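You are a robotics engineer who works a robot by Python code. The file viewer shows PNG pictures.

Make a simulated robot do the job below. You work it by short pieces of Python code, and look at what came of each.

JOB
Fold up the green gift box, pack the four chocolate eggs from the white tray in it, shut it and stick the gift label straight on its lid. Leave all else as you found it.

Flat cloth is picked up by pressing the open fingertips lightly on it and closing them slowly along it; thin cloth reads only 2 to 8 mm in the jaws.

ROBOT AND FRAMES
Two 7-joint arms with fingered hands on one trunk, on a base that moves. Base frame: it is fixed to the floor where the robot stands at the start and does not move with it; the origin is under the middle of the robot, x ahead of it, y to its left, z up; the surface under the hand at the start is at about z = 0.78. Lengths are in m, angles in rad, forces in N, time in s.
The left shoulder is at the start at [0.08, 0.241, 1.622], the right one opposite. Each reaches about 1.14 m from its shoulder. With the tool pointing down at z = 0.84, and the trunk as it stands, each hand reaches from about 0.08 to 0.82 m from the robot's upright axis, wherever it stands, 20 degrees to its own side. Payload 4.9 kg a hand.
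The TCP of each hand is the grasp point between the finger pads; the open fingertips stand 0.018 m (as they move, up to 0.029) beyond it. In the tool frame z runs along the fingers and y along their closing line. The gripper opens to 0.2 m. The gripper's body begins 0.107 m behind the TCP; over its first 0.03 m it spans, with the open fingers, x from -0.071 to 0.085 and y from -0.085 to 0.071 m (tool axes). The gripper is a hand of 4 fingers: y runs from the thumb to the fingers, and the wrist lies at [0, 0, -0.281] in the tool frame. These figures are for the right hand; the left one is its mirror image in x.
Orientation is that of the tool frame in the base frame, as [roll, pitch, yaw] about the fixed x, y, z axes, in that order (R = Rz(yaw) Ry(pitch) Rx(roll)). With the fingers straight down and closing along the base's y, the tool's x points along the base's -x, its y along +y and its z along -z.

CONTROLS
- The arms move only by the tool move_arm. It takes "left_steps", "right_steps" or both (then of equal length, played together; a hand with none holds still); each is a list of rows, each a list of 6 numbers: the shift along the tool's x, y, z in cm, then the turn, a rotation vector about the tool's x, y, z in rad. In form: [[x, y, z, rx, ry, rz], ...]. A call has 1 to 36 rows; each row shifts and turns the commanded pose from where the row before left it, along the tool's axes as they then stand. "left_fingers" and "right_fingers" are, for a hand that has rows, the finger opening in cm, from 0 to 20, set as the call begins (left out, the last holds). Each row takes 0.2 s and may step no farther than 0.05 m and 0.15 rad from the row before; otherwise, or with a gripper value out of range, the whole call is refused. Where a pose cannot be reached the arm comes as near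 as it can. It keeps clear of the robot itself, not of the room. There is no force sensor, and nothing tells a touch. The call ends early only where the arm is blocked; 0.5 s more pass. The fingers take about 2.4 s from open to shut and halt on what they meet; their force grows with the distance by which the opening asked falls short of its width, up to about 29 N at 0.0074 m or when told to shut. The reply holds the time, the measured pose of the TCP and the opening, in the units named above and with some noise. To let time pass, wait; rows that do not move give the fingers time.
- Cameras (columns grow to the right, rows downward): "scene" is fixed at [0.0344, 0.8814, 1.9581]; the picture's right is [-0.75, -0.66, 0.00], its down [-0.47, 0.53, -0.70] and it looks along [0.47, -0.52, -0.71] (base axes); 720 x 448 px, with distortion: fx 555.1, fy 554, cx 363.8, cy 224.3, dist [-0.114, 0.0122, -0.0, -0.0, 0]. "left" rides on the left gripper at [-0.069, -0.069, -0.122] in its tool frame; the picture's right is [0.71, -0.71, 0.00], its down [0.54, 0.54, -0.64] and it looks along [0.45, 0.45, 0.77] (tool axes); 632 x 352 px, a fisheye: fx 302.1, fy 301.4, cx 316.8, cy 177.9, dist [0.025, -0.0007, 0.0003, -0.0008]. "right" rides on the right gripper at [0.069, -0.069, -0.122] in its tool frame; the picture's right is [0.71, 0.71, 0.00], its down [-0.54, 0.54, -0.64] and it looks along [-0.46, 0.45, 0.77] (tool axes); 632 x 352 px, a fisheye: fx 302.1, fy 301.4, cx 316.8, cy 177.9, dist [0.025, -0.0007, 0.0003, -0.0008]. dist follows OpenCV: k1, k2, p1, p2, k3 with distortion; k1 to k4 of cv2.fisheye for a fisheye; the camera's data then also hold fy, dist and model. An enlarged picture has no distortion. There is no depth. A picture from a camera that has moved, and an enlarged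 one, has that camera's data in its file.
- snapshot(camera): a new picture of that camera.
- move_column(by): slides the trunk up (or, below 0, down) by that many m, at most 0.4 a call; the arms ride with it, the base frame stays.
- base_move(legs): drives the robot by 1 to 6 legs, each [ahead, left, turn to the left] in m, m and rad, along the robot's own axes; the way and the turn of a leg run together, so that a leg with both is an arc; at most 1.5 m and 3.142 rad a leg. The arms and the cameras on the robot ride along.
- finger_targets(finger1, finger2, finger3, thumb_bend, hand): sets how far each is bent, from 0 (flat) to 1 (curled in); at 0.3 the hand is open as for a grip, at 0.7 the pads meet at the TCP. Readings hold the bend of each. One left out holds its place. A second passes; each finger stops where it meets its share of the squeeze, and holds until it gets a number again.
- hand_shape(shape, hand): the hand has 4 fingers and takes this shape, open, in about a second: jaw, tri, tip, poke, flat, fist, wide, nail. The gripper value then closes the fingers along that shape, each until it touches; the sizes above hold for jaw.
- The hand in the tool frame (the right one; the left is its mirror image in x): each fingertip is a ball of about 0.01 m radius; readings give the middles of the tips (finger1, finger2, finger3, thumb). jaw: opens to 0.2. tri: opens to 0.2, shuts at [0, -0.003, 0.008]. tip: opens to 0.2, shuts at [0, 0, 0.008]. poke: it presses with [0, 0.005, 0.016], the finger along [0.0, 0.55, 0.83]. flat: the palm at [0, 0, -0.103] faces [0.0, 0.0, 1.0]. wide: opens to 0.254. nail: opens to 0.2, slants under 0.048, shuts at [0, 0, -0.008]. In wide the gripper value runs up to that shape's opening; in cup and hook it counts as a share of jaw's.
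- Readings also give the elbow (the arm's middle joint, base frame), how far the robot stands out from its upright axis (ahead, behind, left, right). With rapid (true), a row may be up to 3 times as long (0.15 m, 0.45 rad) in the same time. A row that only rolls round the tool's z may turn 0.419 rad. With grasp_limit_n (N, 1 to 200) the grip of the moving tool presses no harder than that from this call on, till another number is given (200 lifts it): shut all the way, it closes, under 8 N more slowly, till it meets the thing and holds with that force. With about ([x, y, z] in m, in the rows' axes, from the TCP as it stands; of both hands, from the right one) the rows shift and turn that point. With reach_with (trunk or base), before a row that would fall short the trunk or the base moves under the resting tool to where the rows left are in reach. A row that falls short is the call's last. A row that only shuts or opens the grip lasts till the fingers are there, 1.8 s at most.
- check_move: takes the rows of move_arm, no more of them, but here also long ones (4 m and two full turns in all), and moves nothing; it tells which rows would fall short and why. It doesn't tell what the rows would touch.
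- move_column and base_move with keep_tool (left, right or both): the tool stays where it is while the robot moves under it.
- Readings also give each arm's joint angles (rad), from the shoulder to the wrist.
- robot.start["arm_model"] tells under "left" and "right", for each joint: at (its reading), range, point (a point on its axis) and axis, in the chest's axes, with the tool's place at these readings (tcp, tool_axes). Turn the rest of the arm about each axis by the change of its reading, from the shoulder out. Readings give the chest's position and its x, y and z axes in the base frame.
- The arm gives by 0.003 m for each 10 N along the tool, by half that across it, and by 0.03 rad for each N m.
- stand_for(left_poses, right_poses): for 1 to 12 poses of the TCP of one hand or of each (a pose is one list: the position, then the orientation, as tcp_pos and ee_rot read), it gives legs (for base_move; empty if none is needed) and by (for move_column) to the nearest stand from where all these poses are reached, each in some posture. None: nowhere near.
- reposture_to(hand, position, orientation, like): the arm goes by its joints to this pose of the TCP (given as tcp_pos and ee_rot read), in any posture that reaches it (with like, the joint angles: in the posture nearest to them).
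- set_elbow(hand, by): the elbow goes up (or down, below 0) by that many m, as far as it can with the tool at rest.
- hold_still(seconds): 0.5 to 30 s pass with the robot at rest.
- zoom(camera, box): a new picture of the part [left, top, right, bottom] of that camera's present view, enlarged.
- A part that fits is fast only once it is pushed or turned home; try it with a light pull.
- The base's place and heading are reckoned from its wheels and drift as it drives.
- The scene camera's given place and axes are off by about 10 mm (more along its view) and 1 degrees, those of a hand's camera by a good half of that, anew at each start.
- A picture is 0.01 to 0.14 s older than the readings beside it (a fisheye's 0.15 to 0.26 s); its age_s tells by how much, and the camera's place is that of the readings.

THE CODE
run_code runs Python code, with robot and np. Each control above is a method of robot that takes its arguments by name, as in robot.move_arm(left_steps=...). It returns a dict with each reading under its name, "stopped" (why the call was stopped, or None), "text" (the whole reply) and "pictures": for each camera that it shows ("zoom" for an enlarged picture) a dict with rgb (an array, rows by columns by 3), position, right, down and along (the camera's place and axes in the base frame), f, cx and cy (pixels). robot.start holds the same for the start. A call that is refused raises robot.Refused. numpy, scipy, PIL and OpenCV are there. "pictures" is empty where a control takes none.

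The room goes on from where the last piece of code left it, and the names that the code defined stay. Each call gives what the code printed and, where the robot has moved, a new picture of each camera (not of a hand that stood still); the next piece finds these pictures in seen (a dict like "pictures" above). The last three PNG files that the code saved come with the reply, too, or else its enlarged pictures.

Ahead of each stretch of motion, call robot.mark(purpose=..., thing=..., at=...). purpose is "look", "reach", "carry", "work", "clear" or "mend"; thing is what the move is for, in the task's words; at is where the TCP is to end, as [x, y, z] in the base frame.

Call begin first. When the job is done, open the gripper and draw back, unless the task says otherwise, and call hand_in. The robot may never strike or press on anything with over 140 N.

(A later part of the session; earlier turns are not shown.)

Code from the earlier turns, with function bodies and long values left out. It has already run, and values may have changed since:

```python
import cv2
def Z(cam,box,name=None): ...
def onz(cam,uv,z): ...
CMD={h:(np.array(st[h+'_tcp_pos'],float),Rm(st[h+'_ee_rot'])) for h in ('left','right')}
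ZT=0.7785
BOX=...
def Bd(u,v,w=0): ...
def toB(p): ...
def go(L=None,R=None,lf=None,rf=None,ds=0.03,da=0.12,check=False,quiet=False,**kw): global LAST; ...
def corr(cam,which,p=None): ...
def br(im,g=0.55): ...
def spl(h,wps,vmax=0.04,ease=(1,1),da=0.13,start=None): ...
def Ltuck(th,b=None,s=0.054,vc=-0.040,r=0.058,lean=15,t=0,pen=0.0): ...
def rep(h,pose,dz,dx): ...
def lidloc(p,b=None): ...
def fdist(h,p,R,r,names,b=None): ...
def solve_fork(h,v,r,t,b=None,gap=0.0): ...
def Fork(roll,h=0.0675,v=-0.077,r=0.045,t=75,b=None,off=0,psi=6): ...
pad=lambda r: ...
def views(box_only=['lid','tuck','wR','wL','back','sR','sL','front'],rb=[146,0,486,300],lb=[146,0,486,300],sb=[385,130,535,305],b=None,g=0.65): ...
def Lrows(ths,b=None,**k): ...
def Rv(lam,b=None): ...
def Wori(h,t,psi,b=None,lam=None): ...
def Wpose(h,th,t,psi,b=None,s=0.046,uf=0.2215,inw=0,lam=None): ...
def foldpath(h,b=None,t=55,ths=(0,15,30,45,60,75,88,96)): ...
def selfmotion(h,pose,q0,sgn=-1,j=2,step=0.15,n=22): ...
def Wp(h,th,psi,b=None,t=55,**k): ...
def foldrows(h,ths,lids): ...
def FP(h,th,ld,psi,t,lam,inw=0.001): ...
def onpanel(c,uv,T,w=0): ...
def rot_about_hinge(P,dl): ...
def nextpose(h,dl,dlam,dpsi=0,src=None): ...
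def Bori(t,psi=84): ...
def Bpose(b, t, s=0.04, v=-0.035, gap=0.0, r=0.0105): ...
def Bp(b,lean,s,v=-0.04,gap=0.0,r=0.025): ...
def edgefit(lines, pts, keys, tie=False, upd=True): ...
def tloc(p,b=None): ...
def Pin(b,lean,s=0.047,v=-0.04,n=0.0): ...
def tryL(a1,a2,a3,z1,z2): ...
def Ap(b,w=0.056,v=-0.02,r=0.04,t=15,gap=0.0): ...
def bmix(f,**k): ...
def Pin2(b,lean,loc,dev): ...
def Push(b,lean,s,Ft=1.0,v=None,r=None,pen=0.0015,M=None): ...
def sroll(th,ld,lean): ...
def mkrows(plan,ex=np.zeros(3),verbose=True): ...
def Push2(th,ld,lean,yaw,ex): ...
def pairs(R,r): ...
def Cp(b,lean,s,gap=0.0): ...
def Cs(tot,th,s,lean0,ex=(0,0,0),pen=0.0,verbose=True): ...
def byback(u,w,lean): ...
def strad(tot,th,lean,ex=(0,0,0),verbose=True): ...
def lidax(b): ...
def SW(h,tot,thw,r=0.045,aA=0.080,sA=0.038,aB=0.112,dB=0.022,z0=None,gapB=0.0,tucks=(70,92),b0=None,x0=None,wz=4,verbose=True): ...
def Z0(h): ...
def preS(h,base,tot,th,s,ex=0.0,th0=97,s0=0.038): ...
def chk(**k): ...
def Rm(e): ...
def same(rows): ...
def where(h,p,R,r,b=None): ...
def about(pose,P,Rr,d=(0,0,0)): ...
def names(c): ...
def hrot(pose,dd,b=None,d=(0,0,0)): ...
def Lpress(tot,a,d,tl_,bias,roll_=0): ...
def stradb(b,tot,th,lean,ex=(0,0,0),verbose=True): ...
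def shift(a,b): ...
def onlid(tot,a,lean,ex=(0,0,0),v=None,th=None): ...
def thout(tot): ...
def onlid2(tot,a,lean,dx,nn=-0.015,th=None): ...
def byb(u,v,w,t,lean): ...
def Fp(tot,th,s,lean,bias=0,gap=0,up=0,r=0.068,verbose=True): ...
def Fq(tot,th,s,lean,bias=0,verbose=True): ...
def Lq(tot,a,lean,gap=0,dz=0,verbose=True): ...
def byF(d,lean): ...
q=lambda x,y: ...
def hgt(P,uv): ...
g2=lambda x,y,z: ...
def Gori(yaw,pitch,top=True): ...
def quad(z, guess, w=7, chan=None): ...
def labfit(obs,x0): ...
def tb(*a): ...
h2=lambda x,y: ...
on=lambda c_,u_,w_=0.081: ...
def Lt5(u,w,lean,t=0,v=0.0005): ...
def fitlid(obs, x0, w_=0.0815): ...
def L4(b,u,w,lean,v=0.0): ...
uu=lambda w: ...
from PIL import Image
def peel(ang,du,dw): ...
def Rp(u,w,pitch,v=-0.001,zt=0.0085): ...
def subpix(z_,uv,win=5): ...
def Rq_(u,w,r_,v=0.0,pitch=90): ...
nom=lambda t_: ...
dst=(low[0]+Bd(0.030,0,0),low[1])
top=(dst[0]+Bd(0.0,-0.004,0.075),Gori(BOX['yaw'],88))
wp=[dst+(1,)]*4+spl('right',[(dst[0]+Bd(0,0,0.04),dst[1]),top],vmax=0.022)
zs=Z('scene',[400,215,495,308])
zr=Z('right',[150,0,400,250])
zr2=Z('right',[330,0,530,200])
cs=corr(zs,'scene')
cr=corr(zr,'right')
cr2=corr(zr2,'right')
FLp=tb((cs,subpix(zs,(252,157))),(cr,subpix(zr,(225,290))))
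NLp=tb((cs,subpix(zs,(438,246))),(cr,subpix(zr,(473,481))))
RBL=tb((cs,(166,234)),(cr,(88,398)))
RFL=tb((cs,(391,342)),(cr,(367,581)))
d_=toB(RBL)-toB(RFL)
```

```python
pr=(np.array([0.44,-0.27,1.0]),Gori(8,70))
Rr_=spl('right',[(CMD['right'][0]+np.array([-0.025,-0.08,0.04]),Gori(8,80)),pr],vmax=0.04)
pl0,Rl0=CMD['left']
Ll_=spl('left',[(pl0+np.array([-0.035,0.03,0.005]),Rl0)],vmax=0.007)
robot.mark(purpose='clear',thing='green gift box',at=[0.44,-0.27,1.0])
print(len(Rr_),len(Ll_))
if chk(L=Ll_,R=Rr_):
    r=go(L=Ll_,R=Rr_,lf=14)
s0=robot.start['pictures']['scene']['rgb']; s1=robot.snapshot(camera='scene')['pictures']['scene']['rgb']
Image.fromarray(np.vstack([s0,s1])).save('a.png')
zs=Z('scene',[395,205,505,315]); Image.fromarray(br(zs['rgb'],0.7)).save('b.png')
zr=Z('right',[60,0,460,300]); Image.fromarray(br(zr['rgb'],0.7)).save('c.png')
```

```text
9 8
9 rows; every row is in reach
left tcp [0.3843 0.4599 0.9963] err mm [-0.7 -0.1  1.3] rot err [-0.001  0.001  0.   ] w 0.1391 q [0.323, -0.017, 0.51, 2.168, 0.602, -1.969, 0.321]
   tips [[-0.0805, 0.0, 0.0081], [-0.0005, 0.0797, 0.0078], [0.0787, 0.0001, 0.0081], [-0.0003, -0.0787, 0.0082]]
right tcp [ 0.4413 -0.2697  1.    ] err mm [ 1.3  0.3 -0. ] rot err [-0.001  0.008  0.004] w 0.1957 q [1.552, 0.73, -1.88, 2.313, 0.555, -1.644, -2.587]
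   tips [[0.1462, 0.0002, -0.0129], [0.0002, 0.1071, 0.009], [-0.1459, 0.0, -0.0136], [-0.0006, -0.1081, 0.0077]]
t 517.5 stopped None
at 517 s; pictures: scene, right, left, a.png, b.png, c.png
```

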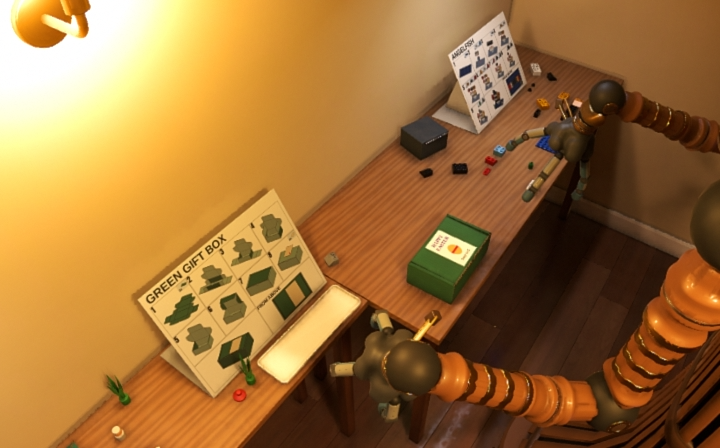

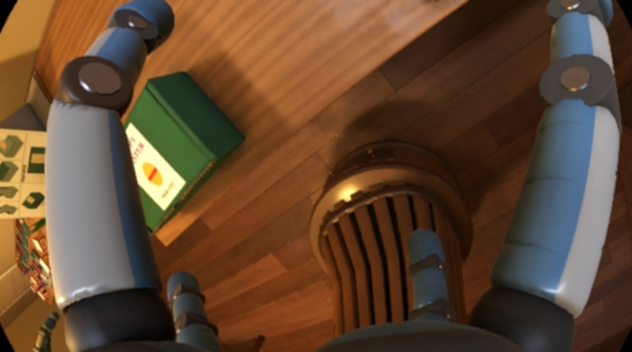

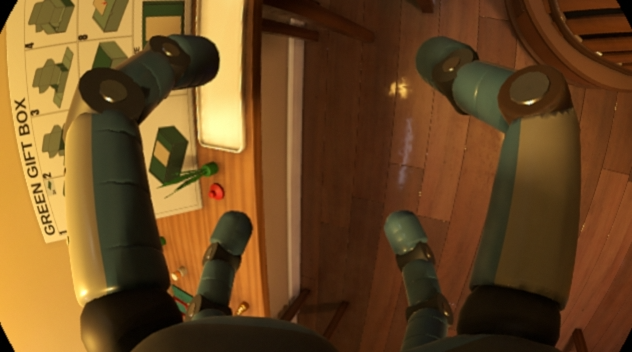

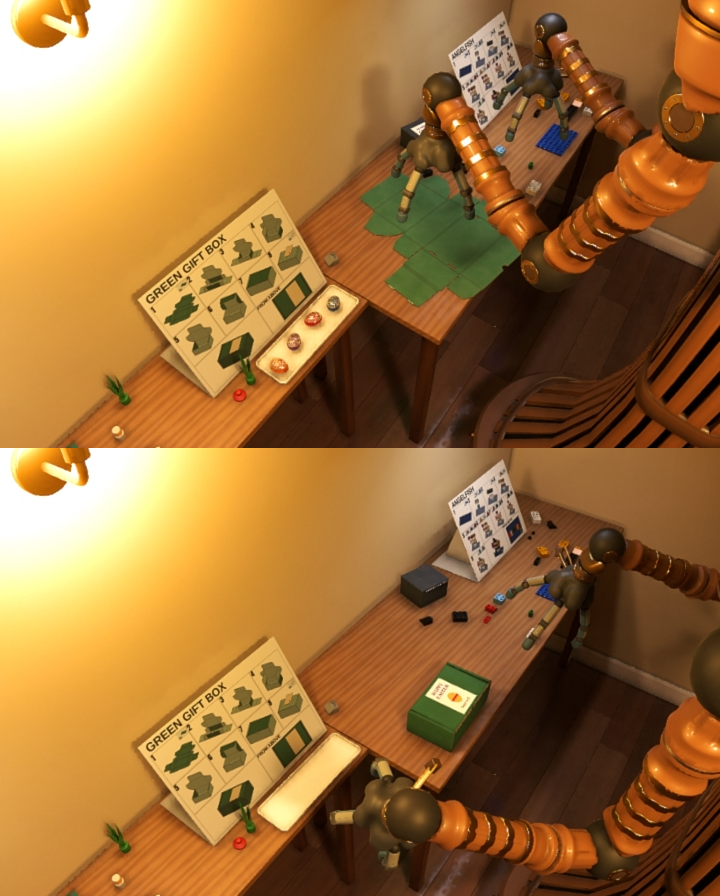

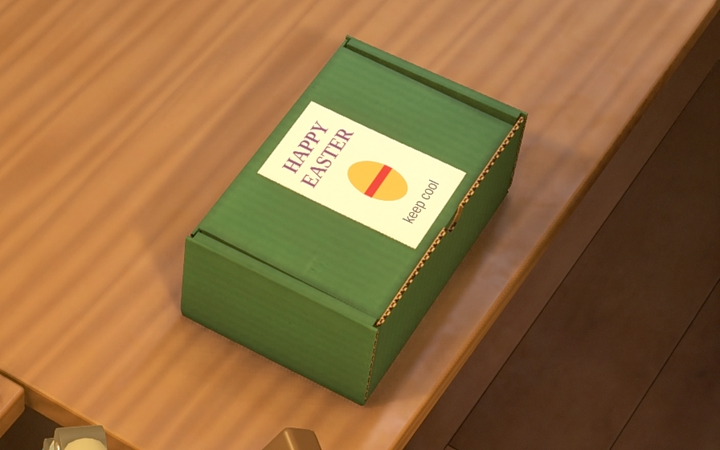

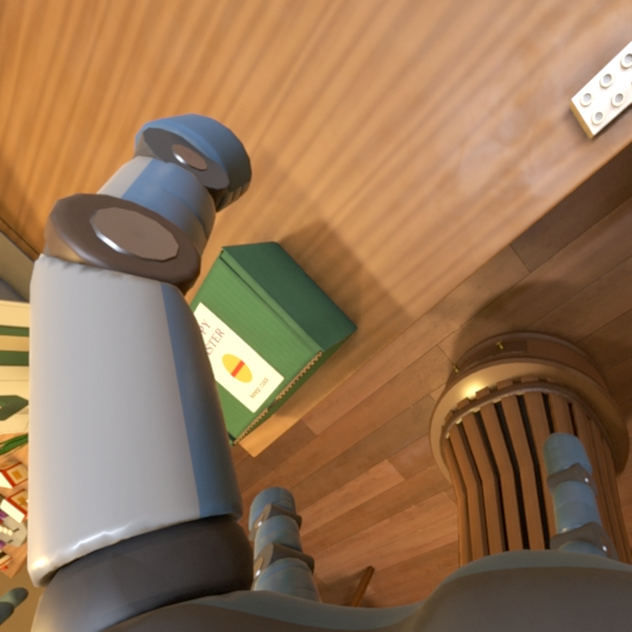

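```python
za=Z('scene',[400,210,496,306])
robot.hold_still(seconds=4)
zb=Z('scene',[400,210,496,306])
d_=cv2.absdiff(cv2.GaussianBlur(za['rgb'],(5,5),0),cv2.GaussianBlur(zb['rgb'],(5,5),0)); print('max diff',d_.max(),'mean',d_.mean())
Image.fromarray(br(zb['rgb'],0.7)).save('a.png')
zt=Z('scene',[400,60,640,210]); Image.fromarray(br(zt['rgb'],0.8)).save('b.png')
st=robot.start['pictures']['scene']; sn=robot.snapshot(camera='scene')['pictures']['scene']
crop=lambda im:cv2.resize(im[260:420,200:380],None,fx=3,fy=3,interpolation=cv2.INTER_CUBIC)
Image.fromarray(np.hstack([crop(st['rgb']),crop(sn['rgb'])])).save('c.png')
```

```text
max diff 3 mean 0.3562232510288066
at 521 s; pictures: scene, a.png, b.png, c.png
```

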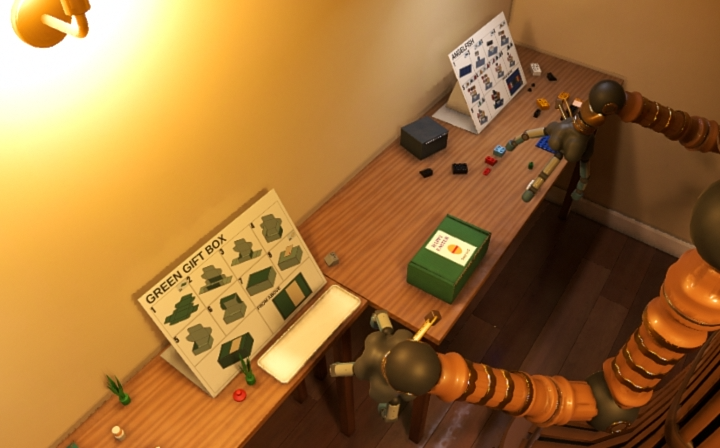

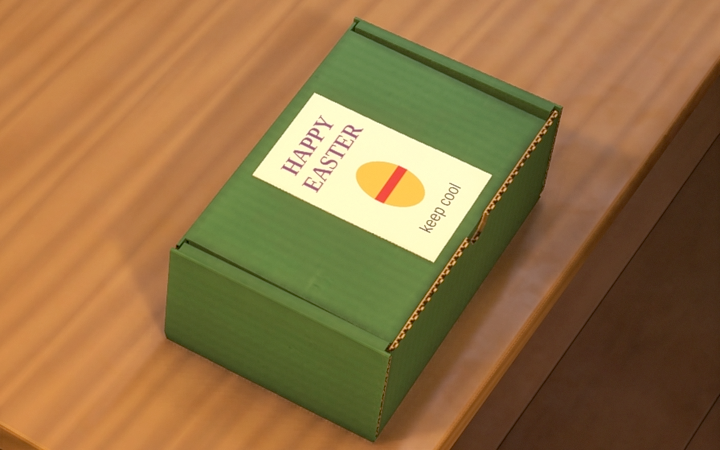

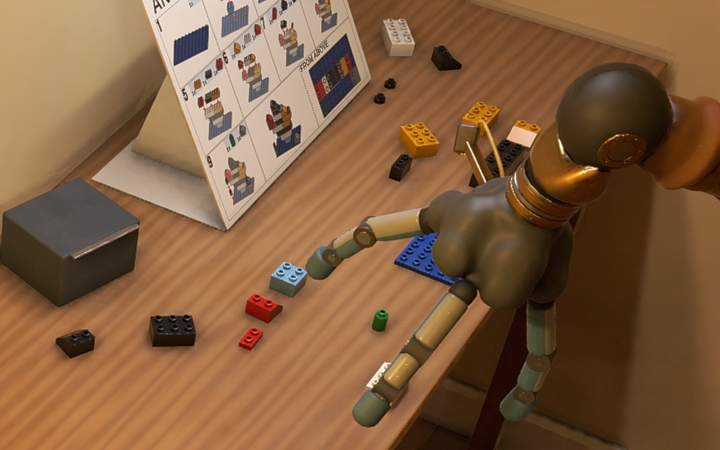

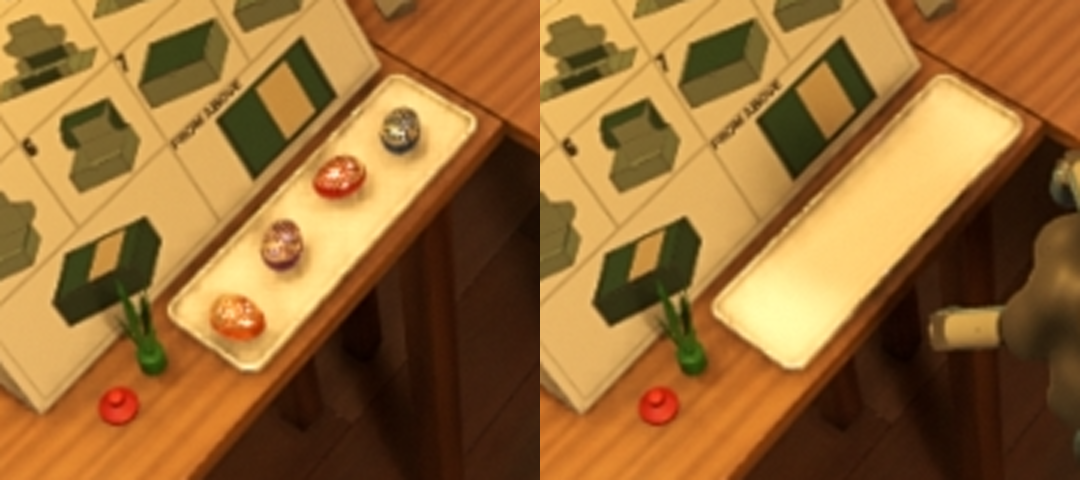

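Request:
hand_in()

```text
Handed in.
```

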